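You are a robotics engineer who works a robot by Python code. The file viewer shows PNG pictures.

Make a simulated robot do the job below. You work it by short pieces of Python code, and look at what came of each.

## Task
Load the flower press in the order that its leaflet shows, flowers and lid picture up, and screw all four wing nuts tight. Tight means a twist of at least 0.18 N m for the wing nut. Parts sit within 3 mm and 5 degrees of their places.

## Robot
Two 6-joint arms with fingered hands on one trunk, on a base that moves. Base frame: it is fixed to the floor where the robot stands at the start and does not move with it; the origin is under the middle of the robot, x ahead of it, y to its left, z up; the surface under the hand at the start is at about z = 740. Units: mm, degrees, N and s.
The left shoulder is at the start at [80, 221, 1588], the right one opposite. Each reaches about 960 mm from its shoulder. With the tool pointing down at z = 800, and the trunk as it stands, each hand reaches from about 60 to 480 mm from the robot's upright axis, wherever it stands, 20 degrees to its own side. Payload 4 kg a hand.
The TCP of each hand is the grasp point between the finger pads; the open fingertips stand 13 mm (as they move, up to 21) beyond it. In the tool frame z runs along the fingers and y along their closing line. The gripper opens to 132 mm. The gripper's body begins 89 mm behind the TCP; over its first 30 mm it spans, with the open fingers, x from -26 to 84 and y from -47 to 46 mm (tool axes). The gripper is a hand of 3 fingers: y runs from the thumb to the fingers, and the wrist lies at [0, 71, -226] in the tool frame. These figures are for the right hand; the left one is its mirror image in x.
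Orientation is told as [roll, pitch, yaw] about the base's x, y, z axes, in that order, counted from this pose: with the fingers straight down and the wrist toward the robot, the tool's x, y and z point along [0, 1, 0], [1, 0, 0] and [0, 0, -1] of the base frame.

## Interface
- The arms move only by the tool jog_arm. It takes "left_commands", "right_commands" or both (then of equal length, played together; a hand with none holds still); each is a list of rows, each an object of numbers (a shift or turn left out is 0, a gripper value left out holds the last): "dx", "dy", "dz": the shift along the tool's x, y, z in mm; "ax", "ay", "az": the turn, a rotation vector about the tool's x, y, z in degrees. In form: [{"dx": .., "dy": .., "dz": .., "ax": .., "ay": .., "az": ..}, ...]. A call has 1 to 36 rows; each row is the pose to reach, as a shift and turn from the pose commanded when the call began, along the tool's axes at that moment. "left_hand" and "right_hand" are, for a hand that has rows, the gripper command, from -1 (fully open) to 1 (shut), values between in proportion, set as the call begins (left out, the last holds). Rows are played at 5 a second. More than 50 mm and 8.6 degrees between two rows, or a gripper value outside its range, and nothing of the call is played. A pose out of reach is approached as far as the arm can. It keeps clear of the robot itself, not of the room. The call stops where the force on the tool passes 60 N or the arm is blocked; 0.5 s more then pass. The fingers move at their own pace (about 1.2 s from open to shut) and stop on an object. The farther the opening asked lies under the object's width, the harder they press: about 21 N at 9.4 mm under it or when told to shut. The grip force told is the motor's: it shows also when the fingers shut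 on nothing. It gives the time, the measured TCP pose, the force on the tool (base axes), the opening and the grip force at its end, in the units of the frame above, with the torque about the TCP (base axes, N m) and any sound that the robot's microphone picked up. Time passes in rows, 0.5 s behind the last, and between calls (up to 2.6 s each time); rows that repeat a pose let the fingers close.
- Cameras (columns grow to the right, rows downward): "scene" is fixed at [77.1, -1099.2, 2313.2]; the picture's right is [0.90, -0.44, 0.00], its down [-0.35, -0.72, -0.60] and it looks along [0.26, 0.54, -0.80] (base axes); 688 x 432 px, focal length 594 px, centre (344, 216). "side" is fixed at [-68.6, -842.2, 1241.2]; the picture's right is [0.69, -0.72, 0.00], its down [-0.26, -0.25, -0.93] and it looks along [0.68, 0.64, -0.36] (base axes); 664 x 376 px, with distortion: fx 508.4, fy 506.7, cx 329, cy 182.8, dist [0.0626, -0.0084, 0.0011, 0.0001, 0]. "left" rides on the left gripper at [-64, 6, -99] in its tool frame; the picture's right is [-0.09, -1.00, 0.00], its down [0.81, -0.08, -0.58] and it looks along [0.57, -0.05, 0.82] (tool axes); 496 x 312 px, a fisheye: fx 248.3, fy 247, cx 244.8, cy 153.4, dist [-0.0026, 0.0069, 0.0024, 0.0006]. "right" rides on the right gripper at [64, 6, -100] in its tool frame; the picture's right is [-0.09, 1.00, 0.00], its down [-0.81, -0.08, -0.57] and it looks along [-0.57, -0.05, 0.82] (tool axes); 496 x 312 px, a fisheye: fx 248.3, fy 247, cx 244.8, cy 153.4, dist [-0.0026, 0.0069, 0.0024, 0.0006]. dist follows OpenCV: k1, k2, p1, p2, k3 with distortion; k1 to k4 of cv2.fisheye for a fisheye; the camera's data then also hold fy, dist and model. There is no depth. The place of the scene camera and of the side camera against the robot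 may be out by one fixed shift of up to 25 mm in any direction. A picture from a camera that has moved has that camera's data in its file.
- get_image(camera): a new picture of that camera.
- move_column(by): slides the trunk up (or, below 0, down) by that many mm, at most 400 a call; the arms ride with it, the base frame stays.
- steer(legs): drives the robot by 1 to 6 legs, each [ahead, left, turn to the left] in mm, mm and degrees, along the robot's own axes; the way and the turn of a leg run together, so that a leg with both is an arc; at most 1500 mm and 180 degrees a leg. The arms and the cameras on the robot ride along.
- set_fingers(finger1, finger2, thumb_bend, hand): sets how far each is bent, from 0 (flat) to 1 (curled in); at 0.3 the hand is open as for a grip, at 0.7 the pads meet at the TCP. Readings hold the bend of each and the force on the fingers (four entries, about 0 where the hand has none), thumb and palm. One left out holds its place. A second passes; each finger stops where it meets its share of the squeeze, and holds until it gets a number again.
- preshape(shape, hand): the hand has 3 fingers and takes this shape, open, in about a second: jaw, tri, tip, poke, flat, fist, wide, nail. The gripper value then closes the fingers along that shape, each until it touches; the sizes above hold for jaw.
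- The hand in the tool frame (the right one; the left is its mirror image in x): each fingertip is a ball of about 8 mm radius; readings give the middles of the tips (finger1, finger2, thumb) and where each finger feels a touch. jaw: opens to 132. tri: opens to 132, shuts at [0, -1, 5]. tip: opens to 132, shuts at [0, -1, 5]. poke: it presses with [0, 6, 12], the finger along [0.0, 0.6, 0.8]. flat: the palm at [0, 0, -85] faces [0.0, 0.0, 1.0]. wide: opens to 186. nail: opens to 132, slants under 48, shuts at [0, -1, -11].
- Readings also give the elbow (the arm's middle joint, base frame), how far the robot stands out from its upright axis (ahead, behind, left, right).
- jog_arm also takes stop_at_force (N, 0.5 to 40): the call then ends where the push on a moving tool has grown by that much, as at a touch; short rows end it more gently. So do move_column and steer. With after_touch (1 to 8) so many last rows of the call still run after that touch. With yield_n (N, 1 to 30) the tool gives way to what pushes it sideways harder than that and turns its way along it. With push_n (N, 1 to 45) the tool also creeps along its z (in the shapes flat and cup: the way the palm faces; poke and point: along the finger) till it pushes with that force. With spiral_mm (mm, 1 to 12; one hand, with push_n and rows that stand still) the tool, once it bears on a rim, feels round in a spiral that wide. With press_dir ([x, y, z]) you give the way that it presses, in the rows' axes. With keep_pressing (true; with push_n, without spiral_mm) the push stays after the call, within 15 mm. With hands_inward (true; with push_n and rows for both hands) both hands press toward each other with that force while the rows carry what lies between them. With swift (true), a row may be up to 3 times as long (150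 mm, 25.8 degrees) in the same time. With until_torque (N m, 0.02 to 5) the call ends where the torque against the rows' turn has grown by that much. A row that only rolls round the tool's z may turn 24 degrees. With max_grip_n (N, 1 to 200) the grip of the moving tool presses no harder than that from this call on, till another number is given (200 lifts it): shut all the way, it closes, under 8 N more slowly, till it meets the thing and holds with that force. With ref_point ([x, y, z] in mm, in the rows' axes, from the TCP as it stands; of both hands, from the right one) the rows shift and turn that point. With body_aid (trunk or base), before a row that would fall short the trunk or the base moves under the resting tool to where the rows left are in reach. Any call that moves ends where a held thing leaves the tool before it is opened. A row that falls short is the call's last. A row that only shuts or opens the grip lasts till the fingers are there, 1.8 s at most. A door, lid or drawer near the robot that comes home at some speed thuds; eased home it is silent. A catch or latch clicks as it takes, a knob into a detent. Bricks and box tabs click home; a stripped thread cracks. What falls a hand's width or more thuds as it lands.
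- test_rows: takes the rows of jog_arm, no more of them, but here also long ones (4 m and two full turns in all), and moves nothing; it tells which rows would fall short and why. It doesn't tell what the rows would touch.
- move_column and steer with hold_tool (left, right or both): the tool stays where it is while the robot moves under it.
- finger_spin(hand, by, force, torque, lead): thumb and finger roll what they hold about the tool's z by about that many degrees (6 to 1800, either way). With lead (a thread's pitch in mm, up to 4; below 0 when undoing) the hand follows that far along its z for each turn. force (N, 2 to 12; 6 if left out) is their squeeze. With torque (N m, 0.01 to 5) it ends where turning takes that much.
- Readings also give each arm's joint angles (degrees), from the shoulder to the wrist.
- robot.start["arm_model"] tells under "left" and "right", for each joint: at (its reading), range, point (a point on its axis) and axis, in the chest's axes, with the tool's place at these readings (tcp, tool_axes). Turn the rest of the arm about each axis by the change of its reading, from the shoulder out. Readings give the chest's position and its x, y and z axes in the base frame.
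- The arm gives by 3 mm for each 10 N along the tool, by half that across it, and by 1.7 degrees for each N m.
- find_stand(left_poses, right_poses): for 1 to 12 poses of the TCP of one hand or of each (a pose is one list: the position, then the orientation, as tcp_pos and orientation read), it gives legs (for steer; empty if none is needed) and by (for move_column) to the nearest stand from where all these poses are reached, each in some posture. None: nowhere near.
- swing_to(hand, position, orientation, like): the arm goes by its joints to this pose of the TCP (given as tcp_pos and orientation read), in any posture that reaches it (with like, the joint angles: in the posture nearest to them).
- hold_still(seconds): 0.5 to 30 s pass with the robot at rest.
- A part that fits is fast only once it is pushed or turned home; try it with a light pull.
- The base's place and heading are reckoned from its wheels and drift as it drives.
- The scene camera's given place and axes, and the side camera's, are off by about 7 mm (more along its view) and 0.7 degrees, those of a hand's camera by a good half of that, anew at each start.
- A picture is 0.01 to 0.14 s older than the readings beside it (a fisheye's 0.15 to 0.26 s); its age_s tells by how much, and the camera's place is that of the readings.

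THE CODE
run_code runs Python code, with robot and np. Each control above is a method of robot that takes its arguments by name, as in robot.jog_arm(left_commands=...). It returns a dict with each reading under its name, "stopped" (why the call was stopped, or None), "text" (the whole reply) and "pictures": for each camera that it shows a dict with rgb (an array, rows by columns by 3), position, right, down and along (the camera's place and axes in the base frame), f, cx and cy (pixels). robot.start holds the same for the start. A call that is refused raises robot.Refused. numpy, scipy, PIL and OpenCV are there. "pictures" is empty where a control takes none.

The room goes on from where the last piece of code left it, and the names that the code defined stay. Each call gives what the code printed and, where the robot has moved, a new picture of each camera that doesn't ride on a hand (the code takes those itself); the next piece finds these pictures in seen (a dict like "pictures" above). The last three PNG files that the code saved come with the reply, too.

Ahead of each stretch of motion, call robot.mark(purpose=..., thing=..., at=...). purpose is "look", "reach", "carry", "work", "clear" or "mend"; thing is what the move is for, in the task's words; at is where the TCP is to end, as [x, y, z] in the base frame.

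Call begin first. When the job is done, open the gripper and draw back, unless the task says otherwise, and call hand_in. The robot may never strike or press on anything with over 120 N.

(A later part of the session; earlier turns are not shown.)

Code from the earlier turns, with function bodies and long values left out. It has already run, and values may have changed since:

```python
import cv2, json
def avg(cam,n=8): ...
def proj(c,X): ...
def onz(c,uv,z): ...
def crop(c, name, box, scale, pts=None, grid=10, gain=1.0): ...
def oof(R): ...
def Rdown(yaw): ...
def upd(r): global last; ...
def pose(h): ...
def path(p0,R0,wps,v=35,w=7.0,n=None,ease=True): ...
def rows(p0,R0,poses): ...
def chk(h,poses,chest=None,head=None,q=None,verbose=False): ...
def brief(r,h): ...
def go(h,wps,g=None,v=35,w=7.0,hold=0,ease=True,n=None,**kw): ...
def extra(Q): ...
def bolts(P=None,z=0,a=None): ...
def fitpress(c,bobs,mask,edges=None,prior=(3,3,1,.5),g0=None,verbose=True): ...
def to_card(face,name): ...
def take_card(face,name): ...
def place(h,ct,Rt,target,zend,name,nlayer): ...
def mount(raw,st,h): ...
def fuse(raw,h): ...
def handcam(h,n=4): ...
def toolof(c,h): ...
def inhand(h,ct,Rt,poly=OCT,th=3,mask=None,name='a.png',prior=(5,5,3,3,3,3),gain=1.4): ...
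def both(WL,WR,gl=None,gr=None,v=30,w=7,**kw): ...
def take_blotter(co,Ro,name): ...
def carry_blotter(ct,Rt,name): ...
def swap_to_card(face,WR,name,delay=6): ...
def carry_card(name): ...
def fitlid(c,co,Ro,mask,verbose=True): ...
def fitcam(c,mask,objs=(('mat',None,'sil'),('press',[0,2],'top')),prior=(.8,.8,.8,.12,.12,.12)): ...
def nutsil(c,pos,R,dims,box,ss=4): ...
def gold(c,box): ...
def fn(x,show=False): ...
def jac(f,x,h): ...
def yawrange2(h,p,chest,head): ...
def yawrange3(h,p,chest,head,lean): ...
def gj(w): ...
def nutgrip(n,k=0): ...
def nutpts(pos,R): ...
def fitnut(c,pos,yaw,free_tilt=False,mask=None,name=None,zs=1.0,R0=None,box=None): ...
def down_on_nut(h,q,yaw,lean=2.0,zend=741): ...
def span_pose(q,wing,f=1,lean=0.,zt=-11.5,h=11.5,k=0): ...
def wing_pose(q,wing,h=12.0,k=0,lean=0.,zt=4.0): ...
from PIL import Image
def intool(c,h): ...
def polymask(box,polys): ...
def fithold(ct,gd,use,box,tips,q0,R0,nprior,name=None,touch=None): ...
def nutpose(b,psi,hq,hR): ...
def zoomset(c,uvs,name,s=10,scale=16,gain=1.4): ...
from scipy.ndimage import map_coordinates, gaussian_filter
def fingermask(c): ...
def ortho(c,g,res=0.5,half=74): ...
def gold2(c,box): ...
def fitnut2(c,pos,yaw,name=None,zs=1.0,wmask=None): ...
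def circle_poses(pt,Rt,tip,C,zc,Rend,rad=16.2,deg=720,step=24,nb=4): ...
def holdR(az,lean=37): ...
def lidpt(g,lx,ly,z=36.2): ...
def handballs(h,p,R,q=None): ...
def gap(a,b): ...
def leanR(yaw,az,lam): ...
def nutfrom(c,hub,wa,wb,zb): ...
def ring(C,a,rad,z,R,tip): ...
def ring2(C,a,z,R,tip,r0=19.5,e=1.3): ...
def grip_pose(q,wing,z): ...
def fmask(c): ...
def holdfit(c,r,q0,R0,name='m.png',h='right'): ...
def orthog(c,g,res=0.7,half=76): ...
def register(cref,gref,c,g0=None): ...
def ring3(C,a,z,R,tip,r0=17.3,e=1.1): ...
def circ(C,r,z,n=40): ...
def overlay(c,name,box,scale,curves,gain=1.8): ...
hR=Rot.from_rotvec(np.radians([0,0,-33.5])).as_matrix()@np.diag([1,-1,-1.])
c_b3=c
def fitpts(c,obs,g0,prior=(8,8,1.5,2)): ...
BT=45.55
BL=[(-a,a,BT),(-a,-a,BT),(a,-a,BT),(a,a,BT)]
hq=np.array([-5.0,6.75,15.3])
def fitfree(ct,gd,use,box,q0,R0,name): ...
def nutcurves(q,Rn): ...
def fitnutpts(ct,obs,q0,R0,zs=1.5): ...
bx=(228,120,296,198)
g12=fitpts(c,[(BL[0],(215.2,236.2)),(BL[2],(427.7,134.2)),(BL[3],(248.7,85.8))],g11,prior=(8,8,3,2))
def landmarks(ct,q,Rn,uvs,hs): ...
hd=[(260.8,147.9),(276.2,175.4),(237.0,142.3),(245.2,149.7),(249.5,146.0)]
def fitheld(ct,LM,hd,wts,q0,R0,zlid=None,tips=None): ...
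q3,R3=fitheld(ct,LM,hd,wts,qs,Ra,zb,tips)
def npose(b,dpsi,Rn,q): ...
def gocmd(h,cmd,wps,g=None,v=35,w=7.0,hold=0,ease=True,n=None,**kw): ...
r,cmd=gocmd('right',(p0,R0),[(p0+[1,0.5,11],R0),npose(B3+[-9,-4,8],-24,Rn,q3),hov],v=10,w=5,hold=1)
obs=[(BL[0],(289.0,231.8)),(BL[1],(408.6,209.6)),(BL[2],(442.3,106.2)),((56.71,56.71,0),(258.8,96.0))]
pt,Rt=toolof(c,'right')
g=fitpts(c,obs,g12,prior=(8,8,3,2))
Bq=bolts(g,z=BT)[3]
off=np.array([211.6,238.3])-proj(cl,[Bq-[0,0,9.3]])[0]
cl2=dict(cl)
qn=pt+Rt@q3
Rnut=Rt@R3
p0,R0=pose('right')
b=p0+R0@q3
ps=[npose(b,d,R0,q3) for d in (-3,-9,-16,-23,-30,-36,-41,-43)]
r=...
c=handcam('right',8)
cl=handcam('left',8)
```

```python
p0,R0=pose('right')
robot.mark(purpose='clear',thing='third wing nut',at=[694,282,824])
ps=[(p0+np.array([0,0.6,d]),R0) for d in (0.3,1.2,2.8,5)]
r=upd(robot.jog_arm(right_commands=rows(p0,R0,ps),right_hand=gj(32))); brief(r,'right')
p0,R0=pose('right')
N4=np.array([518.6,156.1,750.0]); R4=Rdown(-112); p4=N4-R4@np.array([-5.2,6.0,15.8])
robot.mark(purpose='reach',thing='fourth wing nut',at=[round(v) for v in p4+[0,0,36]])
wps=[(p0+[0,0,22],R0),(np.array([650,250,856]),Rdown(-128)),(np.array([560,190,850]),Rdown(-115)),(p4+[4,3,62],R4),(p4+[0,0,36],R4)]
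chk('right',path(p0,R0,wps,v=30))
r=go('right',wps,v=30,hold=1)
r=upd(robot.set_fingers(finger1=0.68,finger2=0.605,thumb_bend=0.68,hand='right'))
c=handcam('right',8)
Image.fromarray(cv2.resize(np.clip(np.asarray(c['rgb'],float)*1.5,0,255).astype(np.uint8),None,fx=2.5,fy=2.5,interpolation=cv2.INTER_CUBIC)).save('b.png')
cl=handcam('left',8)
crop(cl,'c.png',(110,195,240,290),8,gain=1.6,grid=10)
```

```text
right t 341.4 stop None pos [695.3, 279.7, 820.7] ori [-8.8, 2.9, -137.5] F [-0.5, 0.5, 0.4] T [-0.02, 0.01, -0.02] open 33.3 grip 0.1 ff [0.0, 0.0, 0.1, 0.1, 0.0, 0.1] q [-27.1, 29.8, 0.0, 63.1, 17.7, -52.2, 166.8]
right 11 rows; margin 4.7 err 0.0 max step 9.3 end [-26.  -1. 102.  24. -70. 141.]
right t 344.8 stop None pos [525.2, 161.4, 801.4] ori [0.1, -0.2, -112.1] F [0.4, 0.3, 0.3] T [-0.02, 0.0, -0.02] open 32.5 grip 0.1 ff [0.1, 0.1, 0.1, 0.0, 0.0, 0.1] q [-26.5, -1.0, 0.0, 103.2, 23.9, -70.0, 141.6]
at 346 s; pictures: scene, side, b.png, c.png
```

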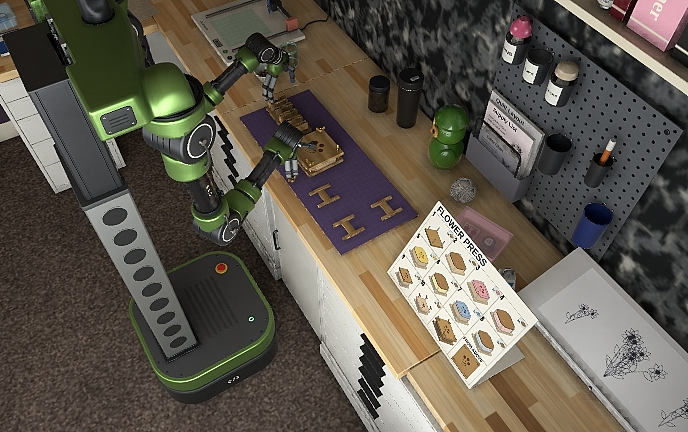

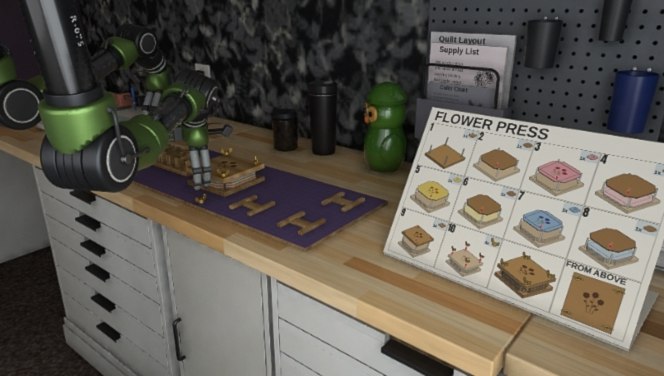

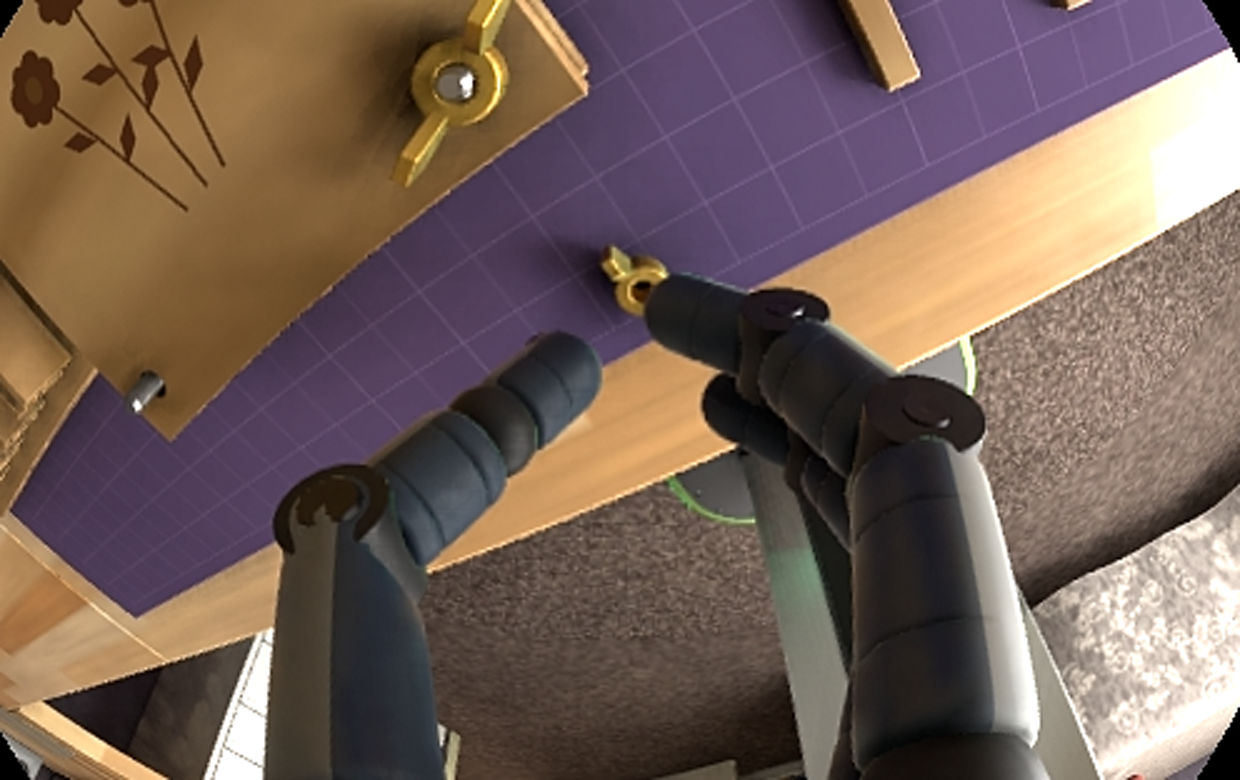

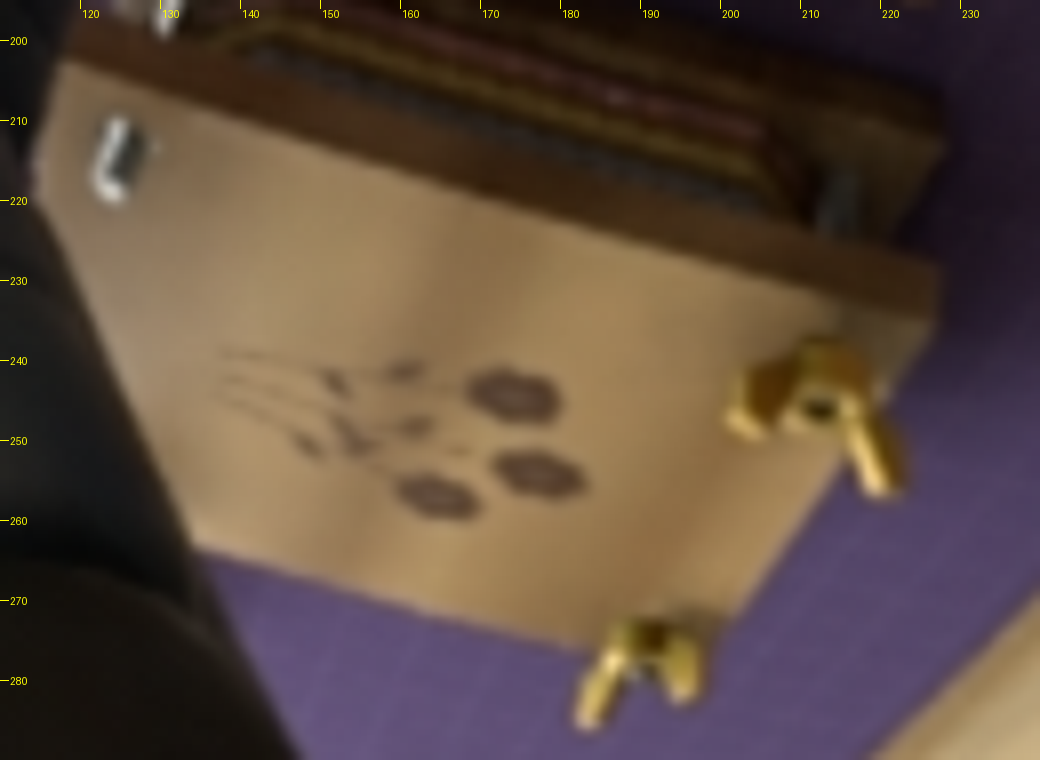

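```python
crop(c,'a.png',(230,90,280,135),18,gain=1.5,grid=5)
U=proj(c,bolts(g12,z=BT)[[0,1]]); zoomset(c,U,'b.png',s=14,gain=1.3)
qn,Rq=fitnut(c,N4,10,mask=fmask(c),zs=.3,name='c.png')
pt,Rt=toolof(c,'right'); print(pt,Rt.T@(qn-pt),U)
```

```text
nut [519.32 156.9  750.02] [-0.   -0.    8.23]
[524.85 160.76 801.81] [-3.7   5.5  51.81] [[ 58.16 162.79]
 [190.32  35.01]]
at 346 s; pictures: tmp.png, b.png, c.png
```

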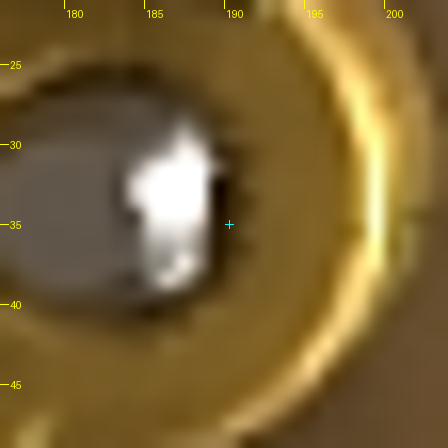

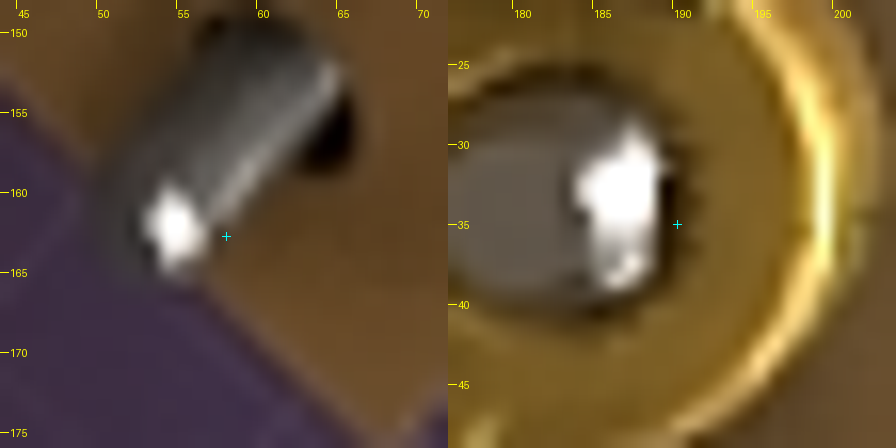

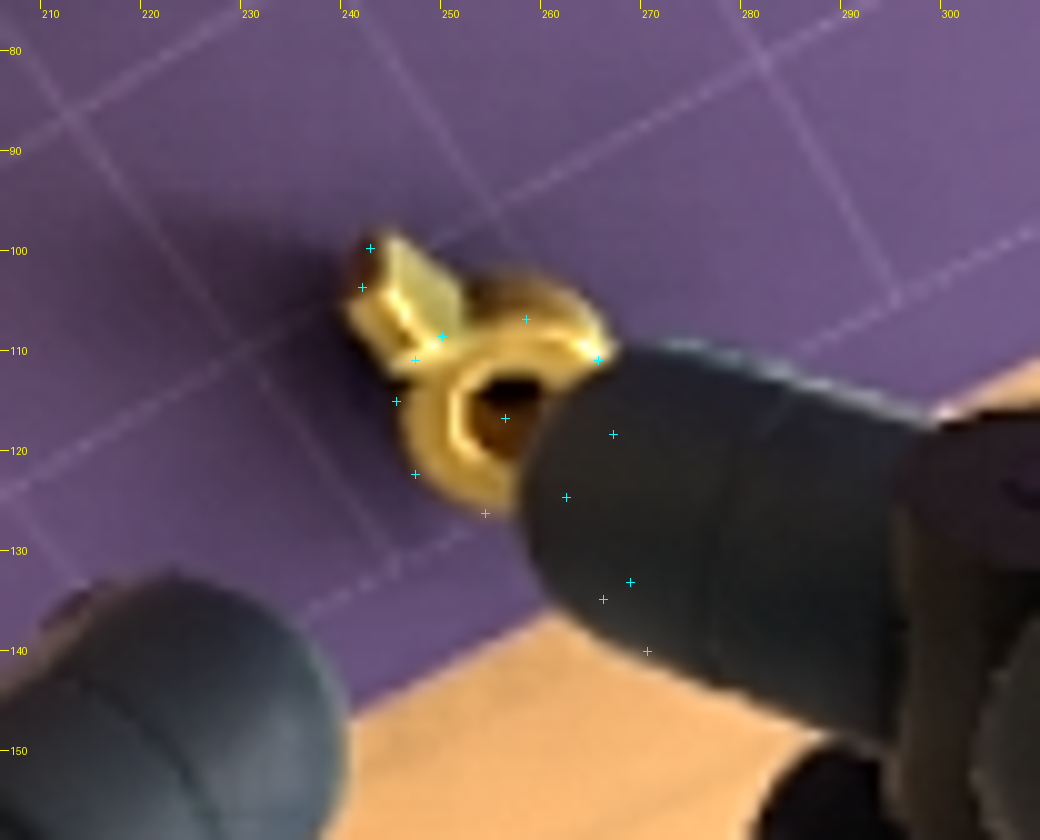

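```python
g14=fitpts(c,[(BL[0],(52.8,163.3)),(BL[1],(181.2,34.3)),((-70.2,70.2,36.2),(68.5,176)),((-70.2,-70.2,36.2),(235.5,37.3))],g12,prior=(8,8,3,2))
print(bolts(g14,z=BT))
zmat=0.5*(g14[2]-10.5)+0.5*750
qn,Rq=fitnut(c,np.r_[qn[:2],zmat],8.2,mask=fmask(c),zs=.1)
print(Rt.T@(qn-pt))
```

```text
press [638.47 219.11 762.04   6.55] [ 0.6 -0.   2.2 -0.5 -1.   0.8 -2.1  0.1]
[[575.66 268.98 807.59]
 [588.6  156.3  807.59]
 [701.28 169.24 807.59]
 [688.34 281.92 807.59]]
  nut [519.62 156.77 750.77] [-0.   -0.    7.91]
[-3.38  5.51 51.05]
at 346 s; pictures: none, as the robot has not moved
```

```python
R4=Rdown(-114); p4=qn-R4@np.array([-5.2,6.0,15.6])
robot.mark(purpose='reach',thing='fourth wing nut',at=[round(v) for v in p4])
r,cmd=gocmd('right',(pt,Rdown(-112)),[(p4+[0,0,20],R4),(p4,R4)],v=10,hold=1)
print(r['right_fingertips'])
c=handcam('right',8); ct=intool(c,'right'); c_st=ct
overlay(ct,'b.png',bx,12,nutcurves(hq,hR),gain=1.6)
Image.fromarray(cv2.resize(np.clip(np.asarray(c['rgb'],float)*1.5,0,255).astype(np.uint8),None,fx=2.5,fy=2.5,interpolation=cv2.INTER_CUBIC)).save('a.png')
pt,Rt=toolof(c,'right'); print(pt,cmd[0])
```

```text
right t 347.3 stop None pos [528.1, 161.8, 767.2] ori [0.0, -0.4, -114.0] F [0.7, 0.0, -0.4] T [0.01, 0.0, 0.0] open 11.9 grip 0.0 ff [0.1, 0.0, 0.1, 0.0, 0.1, 0.1] q [-26.6, -1.0, 0.0, 97.5, 23.9, -64.1, 141.1]
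[[11.7, 12.5, 6.2], [-12.0, 24.3, 5.3], [-0.3, -12.7, 3.2]]
[527.46 160.75 766.57] [526.81 160.14 766.37]
at 347 s; pictures: scene, side, b.png, a.png
```

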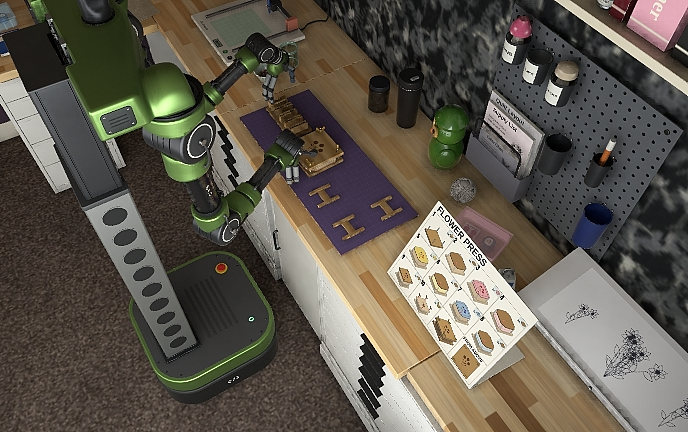

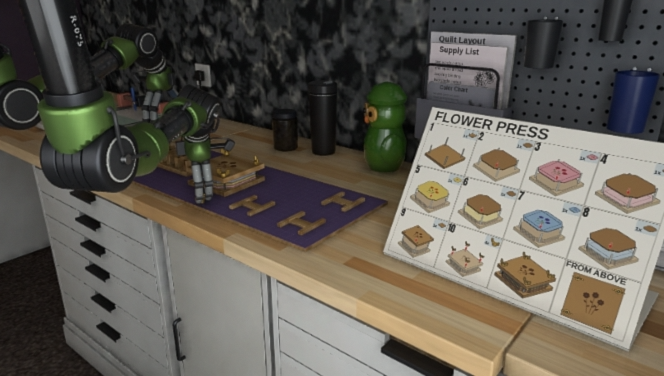

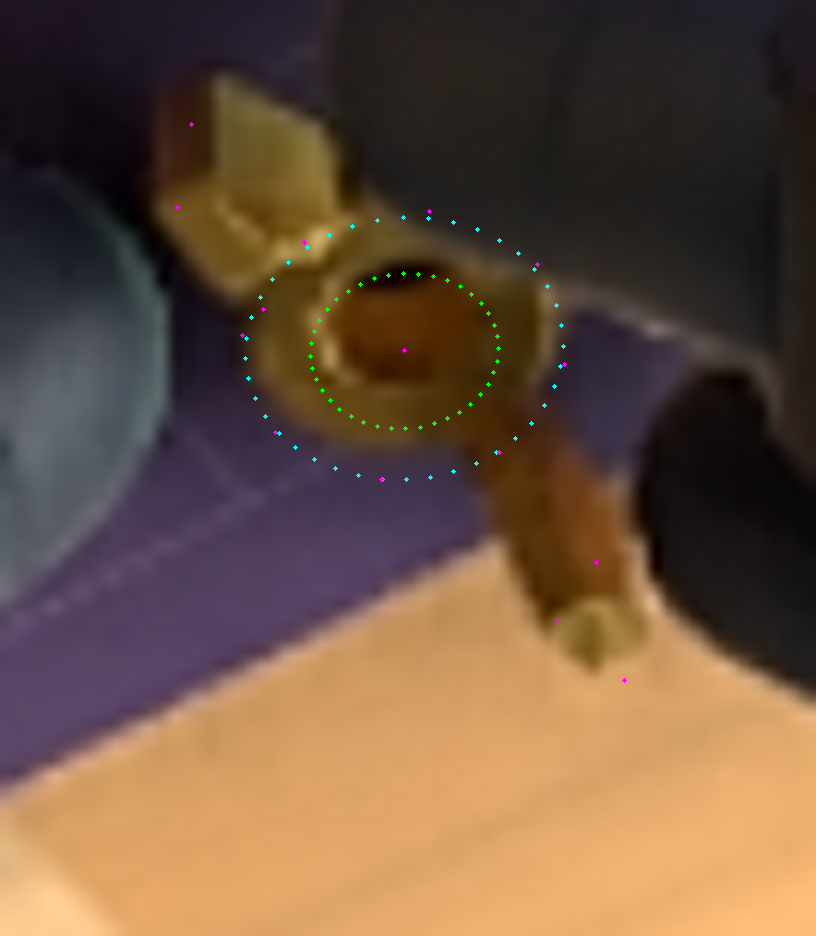

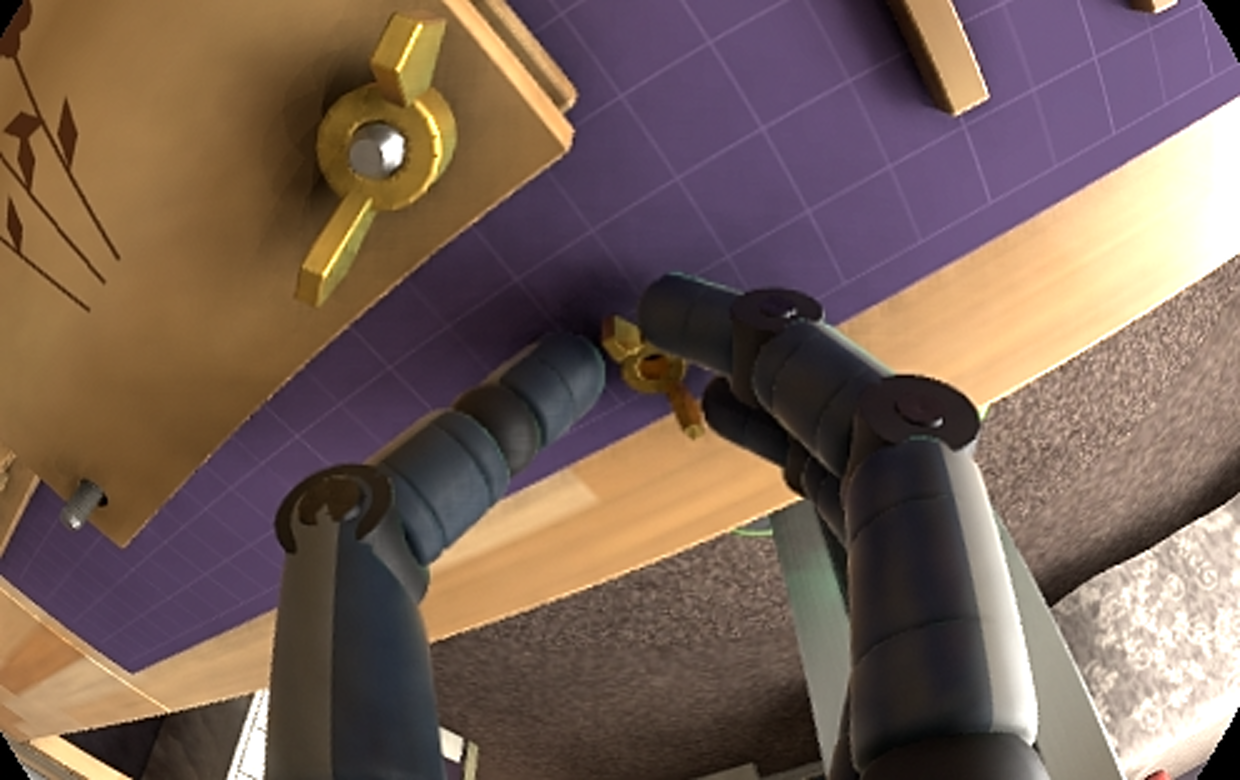

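```python
r=upd(robot.set_fingers(finger1=0.731,finger2=0.625,thumb_bend=0.722,hand='right')); brief(r,'right')
print(r['right_fingertips'],r.get('right_touch'))
c=handcam('right',12); ct=intool(c,'right')
crop(c,'a.png',(232,125,290,181),17,gain=2.0,grid=5)
crop(c_st,'b.png',(232,125,290,181),17,gain=2.0,grid=5)
```

```text
right t 348.4 stop None pos [528.5, 161.8, 767.2] ori [0.1, -0.4, -113.9] F [-0.3, -0.7, 0.0] T [0.0, -0.02, 0.0] open 0.5 grip 9.0 ff [7.9, 1.2, 0.0, 0.0, 9.1, 0.0] q [-26.6, -1.0, 0.0, 97.4, 23.9, -64.1, 141.0]
[[11.8, 3.6, 1.7], [-12.9, 21.4, 6.1], [-0.1, -6.2, 2.3]] [[8.1, -1.1, 1.3], [-14.8, 15.8, 6.0], [4.2, -1.4, 2.2]]
at 348 s; pictures: scene, side, a.png, b.png
```

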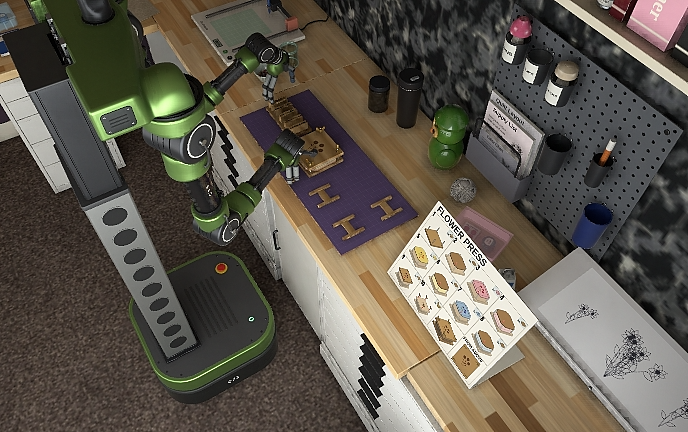

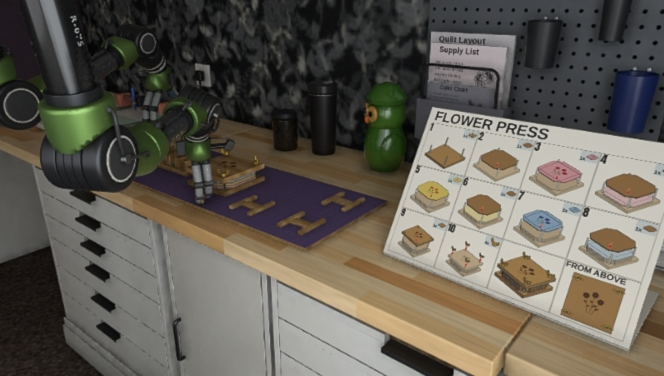

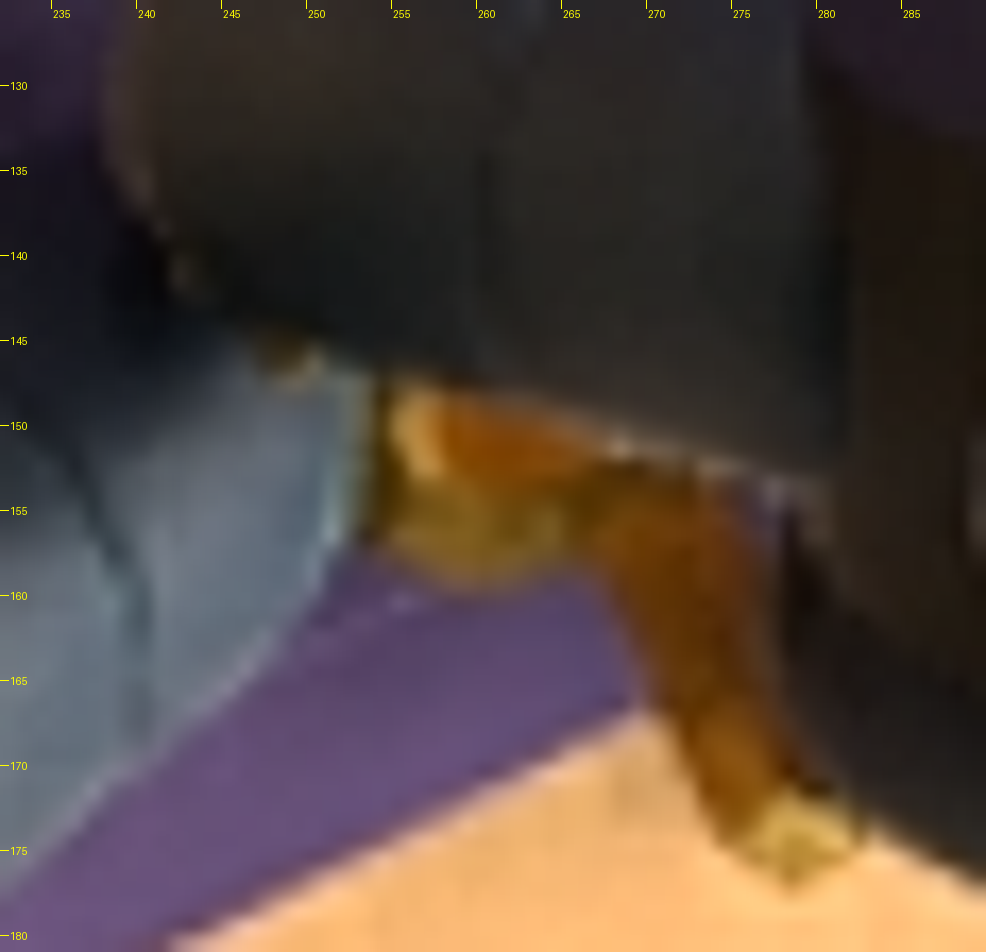

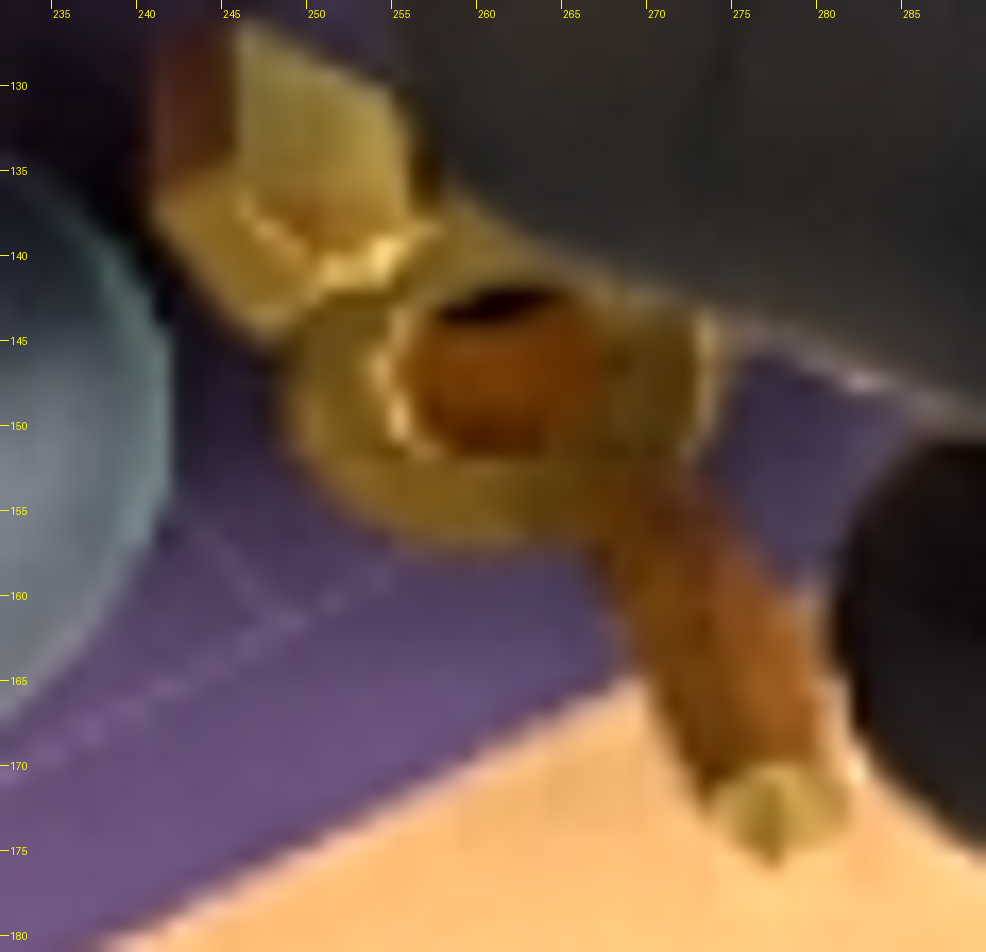

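```python
U=np.array([(29.5,206),(151,61),(229,60),(50,218.5),(229,42)])
zoomset(c,U[:3],'a.png',s=14,gain=1.4,scale=14)
zoomset(c,U[3:],'b.png',s=14,gain=1.4,scale=14)
```

```text
at 348 s; pictures: a.png, tmp.png, b.png
```

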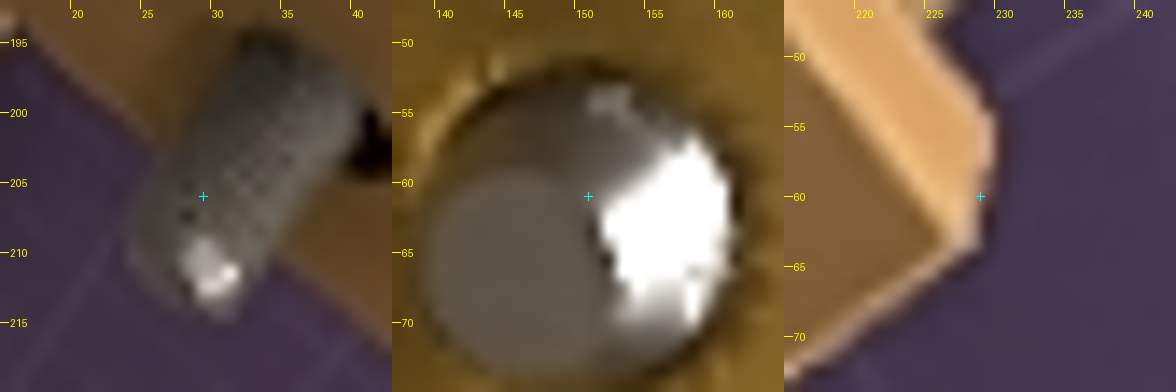

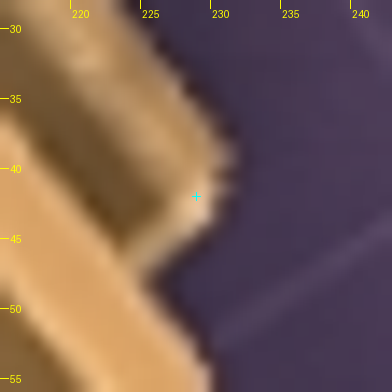

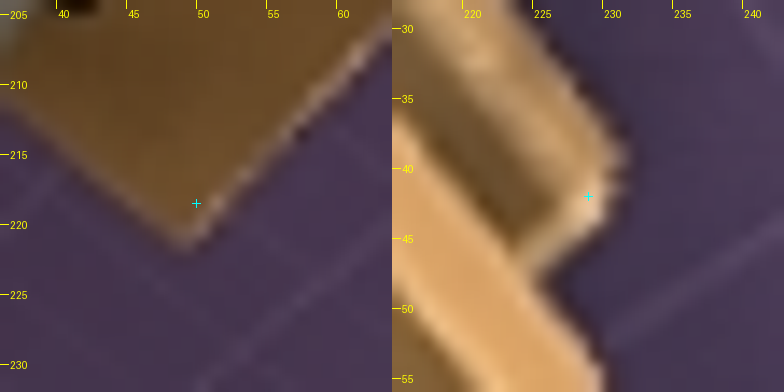

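```python
obs=[(BL[0],(27.3,211.7)),(BL[1],(146.3,66.5)),((-70.2,70.2,36.2),(49,222)),((-70.2,-70.2,36.2),(228.3,64)),((-70.2,-70.2,0),(229.3,43.2))]
pt,Rt=toolof(c,'right'); print(pt,oof(Rt))
for o in (obs,obs[:2],[obs[0],obs[1],obs[4]],obs[2:4]):
    g=fitpts(c,o,g14,prior=(8,8,5,4)); print('  B0',bolts(g,z=BT)[0].round(2),'nut base tool z',pt[2]-(g[2]-10))
```

```text
[527.84 160.7  766.55] [   0.03   -0.34 -113.91]
  press [638.93 219.77 762.77   6.63] [ 0.2  1.3  2.7 -0.8 -1.6  0.7 -3.5 -0.   1.5  0.3]
  B0 [576.05 269.56 808.32] nut base tool z 13.781224012533244
  press [639.25 221.   761.68   6.55] [-0.  0.  0. -0.]
  B0 [576.44 270.86 807.23] nut base tool z 14.871422331549638
  press [639.27 220.62 762.14   6.58] [-0.2  0.4  0.4 -0.5 -0.6  0.5]
  B0 [576.43 270.46 807.69] nut base tool z 14.410691508187824
  press [638.37 218.98 761.95   6.56] [-0.  0. -0. -0.]
  B0 [575.55 268.84 807.5 ] nut base tool z 14.603715497182975
at 348 s; pictures: none, as the robot has not moved
```

```python
def gridpitch(c,z,cen,half,name=None,res=0.25):
    a=np.arange(-half,half,res); X,Y=np.meshgrid(a+cen[0],a+cen[1]); P=np.c_[X.ravel(),Y.ravel(),np.full(X.size,z)]
    uv=proj(c,P)-0.5; rgb=np.asarray(c['rgb'],float)
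    S=lambda A:map_coordinates(A,[uv[:,1],uv[:,0]],order=1,cval=0).reshape(X.shape)
    ok=((rgb[...,2]>rgb[...,1]*1.22)&(rgb[...,0]>rgb[...,1]*1.03)&(rgb[...,2]>25)).astype(np.uint8); ok=cv2.erode(cv2.morphologyEx(ok,cv2.MORPH_CLOSE,np.ones((3,3))),np.ones((7,7)))
    L=np.log(rgb[...,1]+5); H=gaussian_filter(L,0.6)-gaussian_filter(L,2.0)
    m=S(ok.astype(float))>0.99; I=S(H)*m
    if name: Image.fromarray(np.clip(128+I*1500,0,255).astype(np.uint8)).save(name)
    x,y,v=X[m],Y[m],I[m]; out=[]
    for base in (0,90):
        best=[]
        for th in np.arange(-4,12.1,0.25)+base:
            s=x*np.cos(np.radians(th))+y*np.sin(np.radians(th)); h,e=np.histogram(s,np.arange(s.min(),s.max(),0.25),weights=v); e=e[:-1]
            pp=np.arange(15,27,0.02); sc=sum(np.abs(np.exp(2j*np.pi*k*np.outer(1/pp,e))@h)**2 for k in range(1,7))
            best.append((sc.max(),th,pp[sc.argmax()]))
        out.append(max(best)[1:])
    return out
print(gridpitch(c,750,(570,95),75,'a.png'))
print(gridpitch(c_b3,750,(740,250),110,'b.png',res=0.35), c_b3['position'],c['position'])
```

```text
[(np.float64(4.75), np.float64(20.13999999999989)), (np.float64(94.75), np.float64(20.039999999999893))]
[(np.float64(4.75), np.float64(19.979999999999894)), (np.float64(94.75), np.float64(20.11999999999989))] [756.97 314.33 953.3 ] [590.   128.78 868.45]
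at 348 s; pictures: a.png, b.png
```

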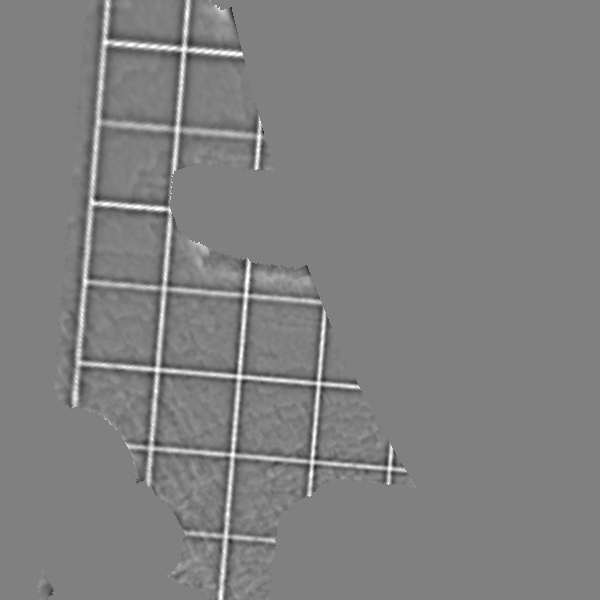

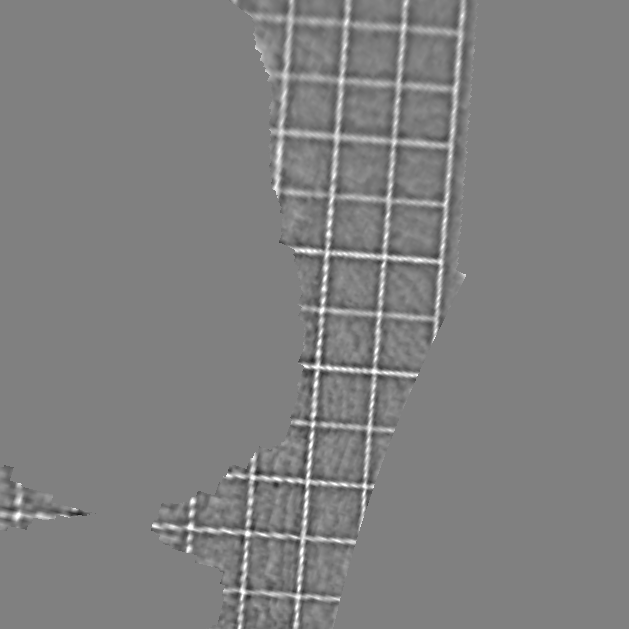

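```python
hq4=onz(ct,(263.3,149.0),16.3-7.0)[0]; hq4[2]=16.3; print(hq4)
B0=np.array([576.0,269.8,pt[2]-16.3+56.6])
Rh=Rdown(-72); hov=(B0+[0,0,4.5]-Rh@hq4,Rh)
robot.mark(purpose='carry',thing='fourth wing nut to the near left bolt',at=[round(v) for v in hov[0]])
R0=Rdown(-114)
wps=[(pt+[-1,3,35],R0),(np.array([533,195,832]),Rdown(-100)),(np.array([560,255,840]),Rdown(-80)),(hov[0]+[-2,-2,7],Rh),hov]
chk('right',path(pt,R0,wps,v=25))
r,cmd=gocmd('right',(pt,R0),wps,v=25,hold=1)
print(cmd[0],r['right_fingertips'],r.get('right_touch'))
c=handcam('right',12); ct=intool(c,'right'); print(toolof(c,'right')[0])
crop(c,'a.png',(232,125,290,181),15,gain=2.0,grid=5,pts=[(263.3,149.0),(278.8,174.4),(249.3,147.8)])
Image.fromarray(cv2.resize(np.clip(np.asarray(c['rgb'],float)*1.5,0,255).astype(np.uint8),None,fx=2.5,fy=2.5,interpolation=cv2.INTER_CUBIC)).save('b.png')
cl=handcam('left',8)
crop(cl,'c.png',(100,190,150,245),16,gain=1.8,grid=5)
```

```text
[-5.65  7.63 16.3 ]
right 10 rows; margin 28.6 err 0.0 max step 6.5 end [-32.  24.  75.  38. -85. 109.]
right t 350.9 stop None pos [578.1, 279.2, 828.9] ori [0.0, -0.2, -72.1] F [0.6, -0.1, -0.4] T [0.03, 0.0, 0.0] open 0.4 grip 9.7 ff [8.4, 1.2, 0.1, 0.0, 9.7, 0.0] q [-31.8, 22.5, 0.0, 77.0, 37.4, -85.6, 110.3]
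[579.01 278.8  827.65] [[11.8, 3.6, 1.7], [-12.9, 21.4, 6.1], [-0.7, -7.1, 2.8]] [[8.4, -1.2, 1.9], [-14.6, 16.3, 5.6], [3.6, -1.3, 2.6]]
[578.   278.34 829.07]
at 351 s; pictures: scene, side, a.png, b.png, c.png
```

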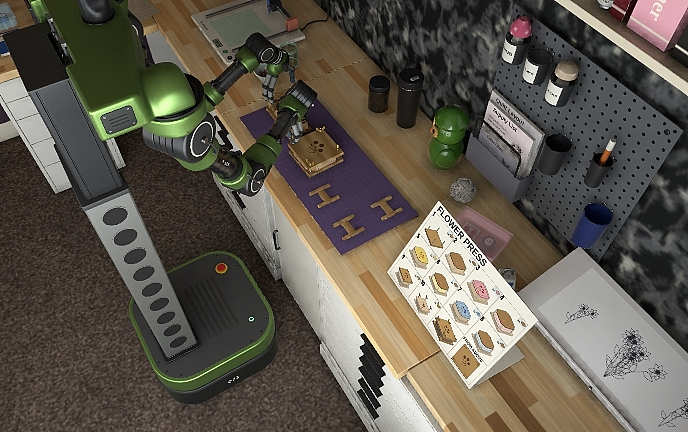

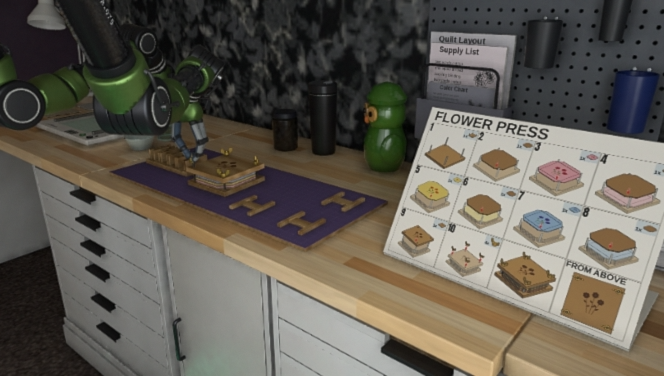

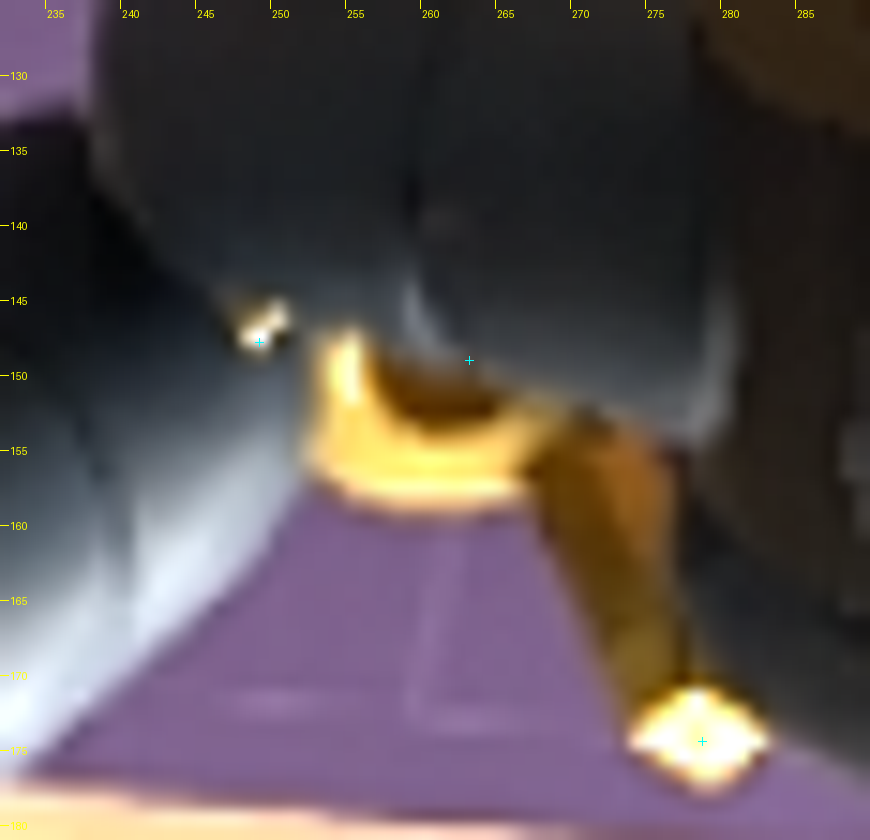

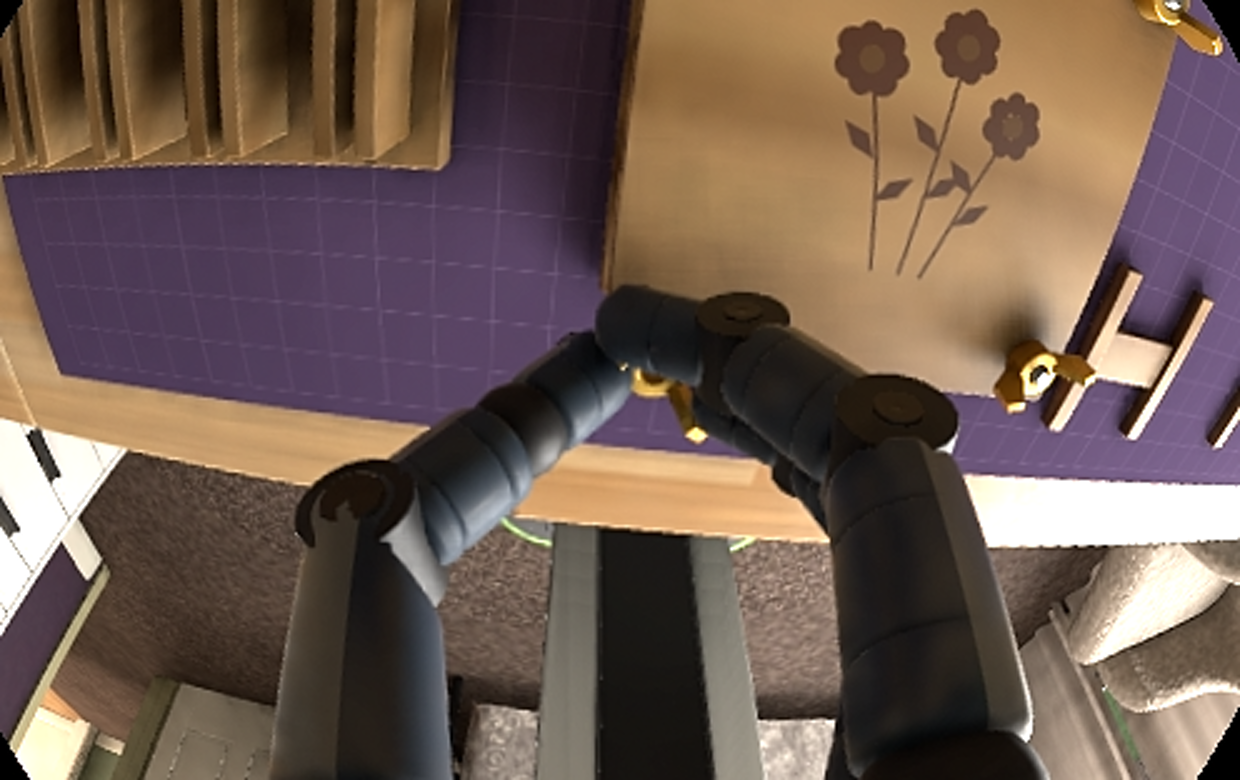

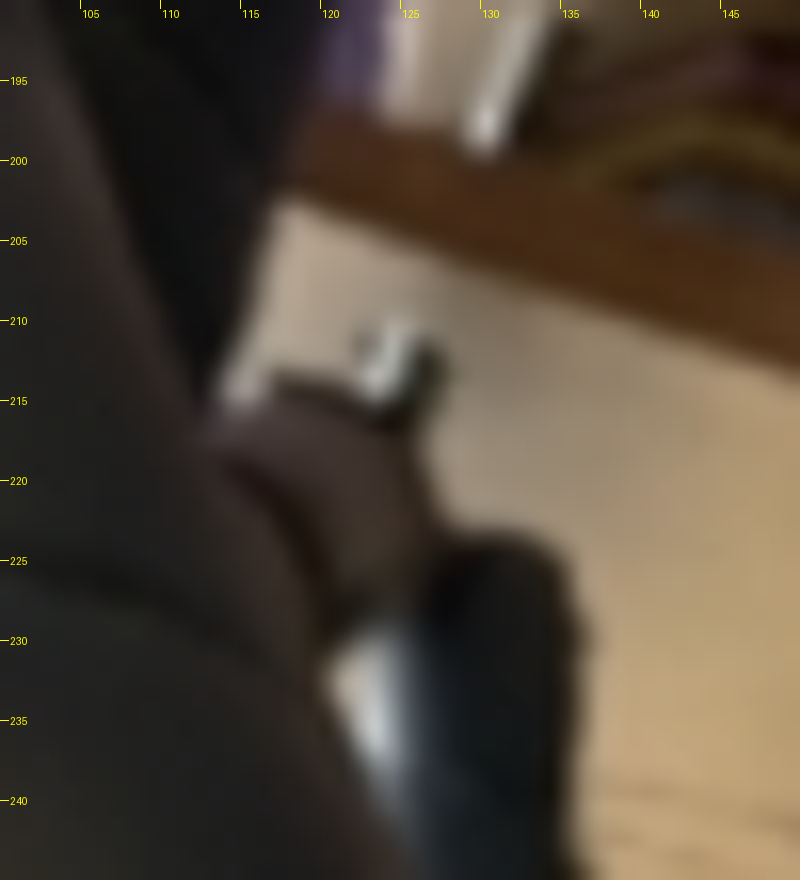

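```python
hq4=onz(ct,(262.2,148.4),16.3-7.0)[0]; hq4[2]=16.3; print(hq4)
crop(c,'a.png',(395,130,440,170),20,gain=1.3,grid=5)
crop(c,'b.png',(450,0,496,30),20,gain=1.3,grid=5)
crop(c,'c.png',(228,0,278,125),8,gain=2.2,grid=10)
cs=avg('side',16)
```

```text
[-5.2   7.06 16.3 ]
at 351 s; pictures: a.png, b.png, c.png
```

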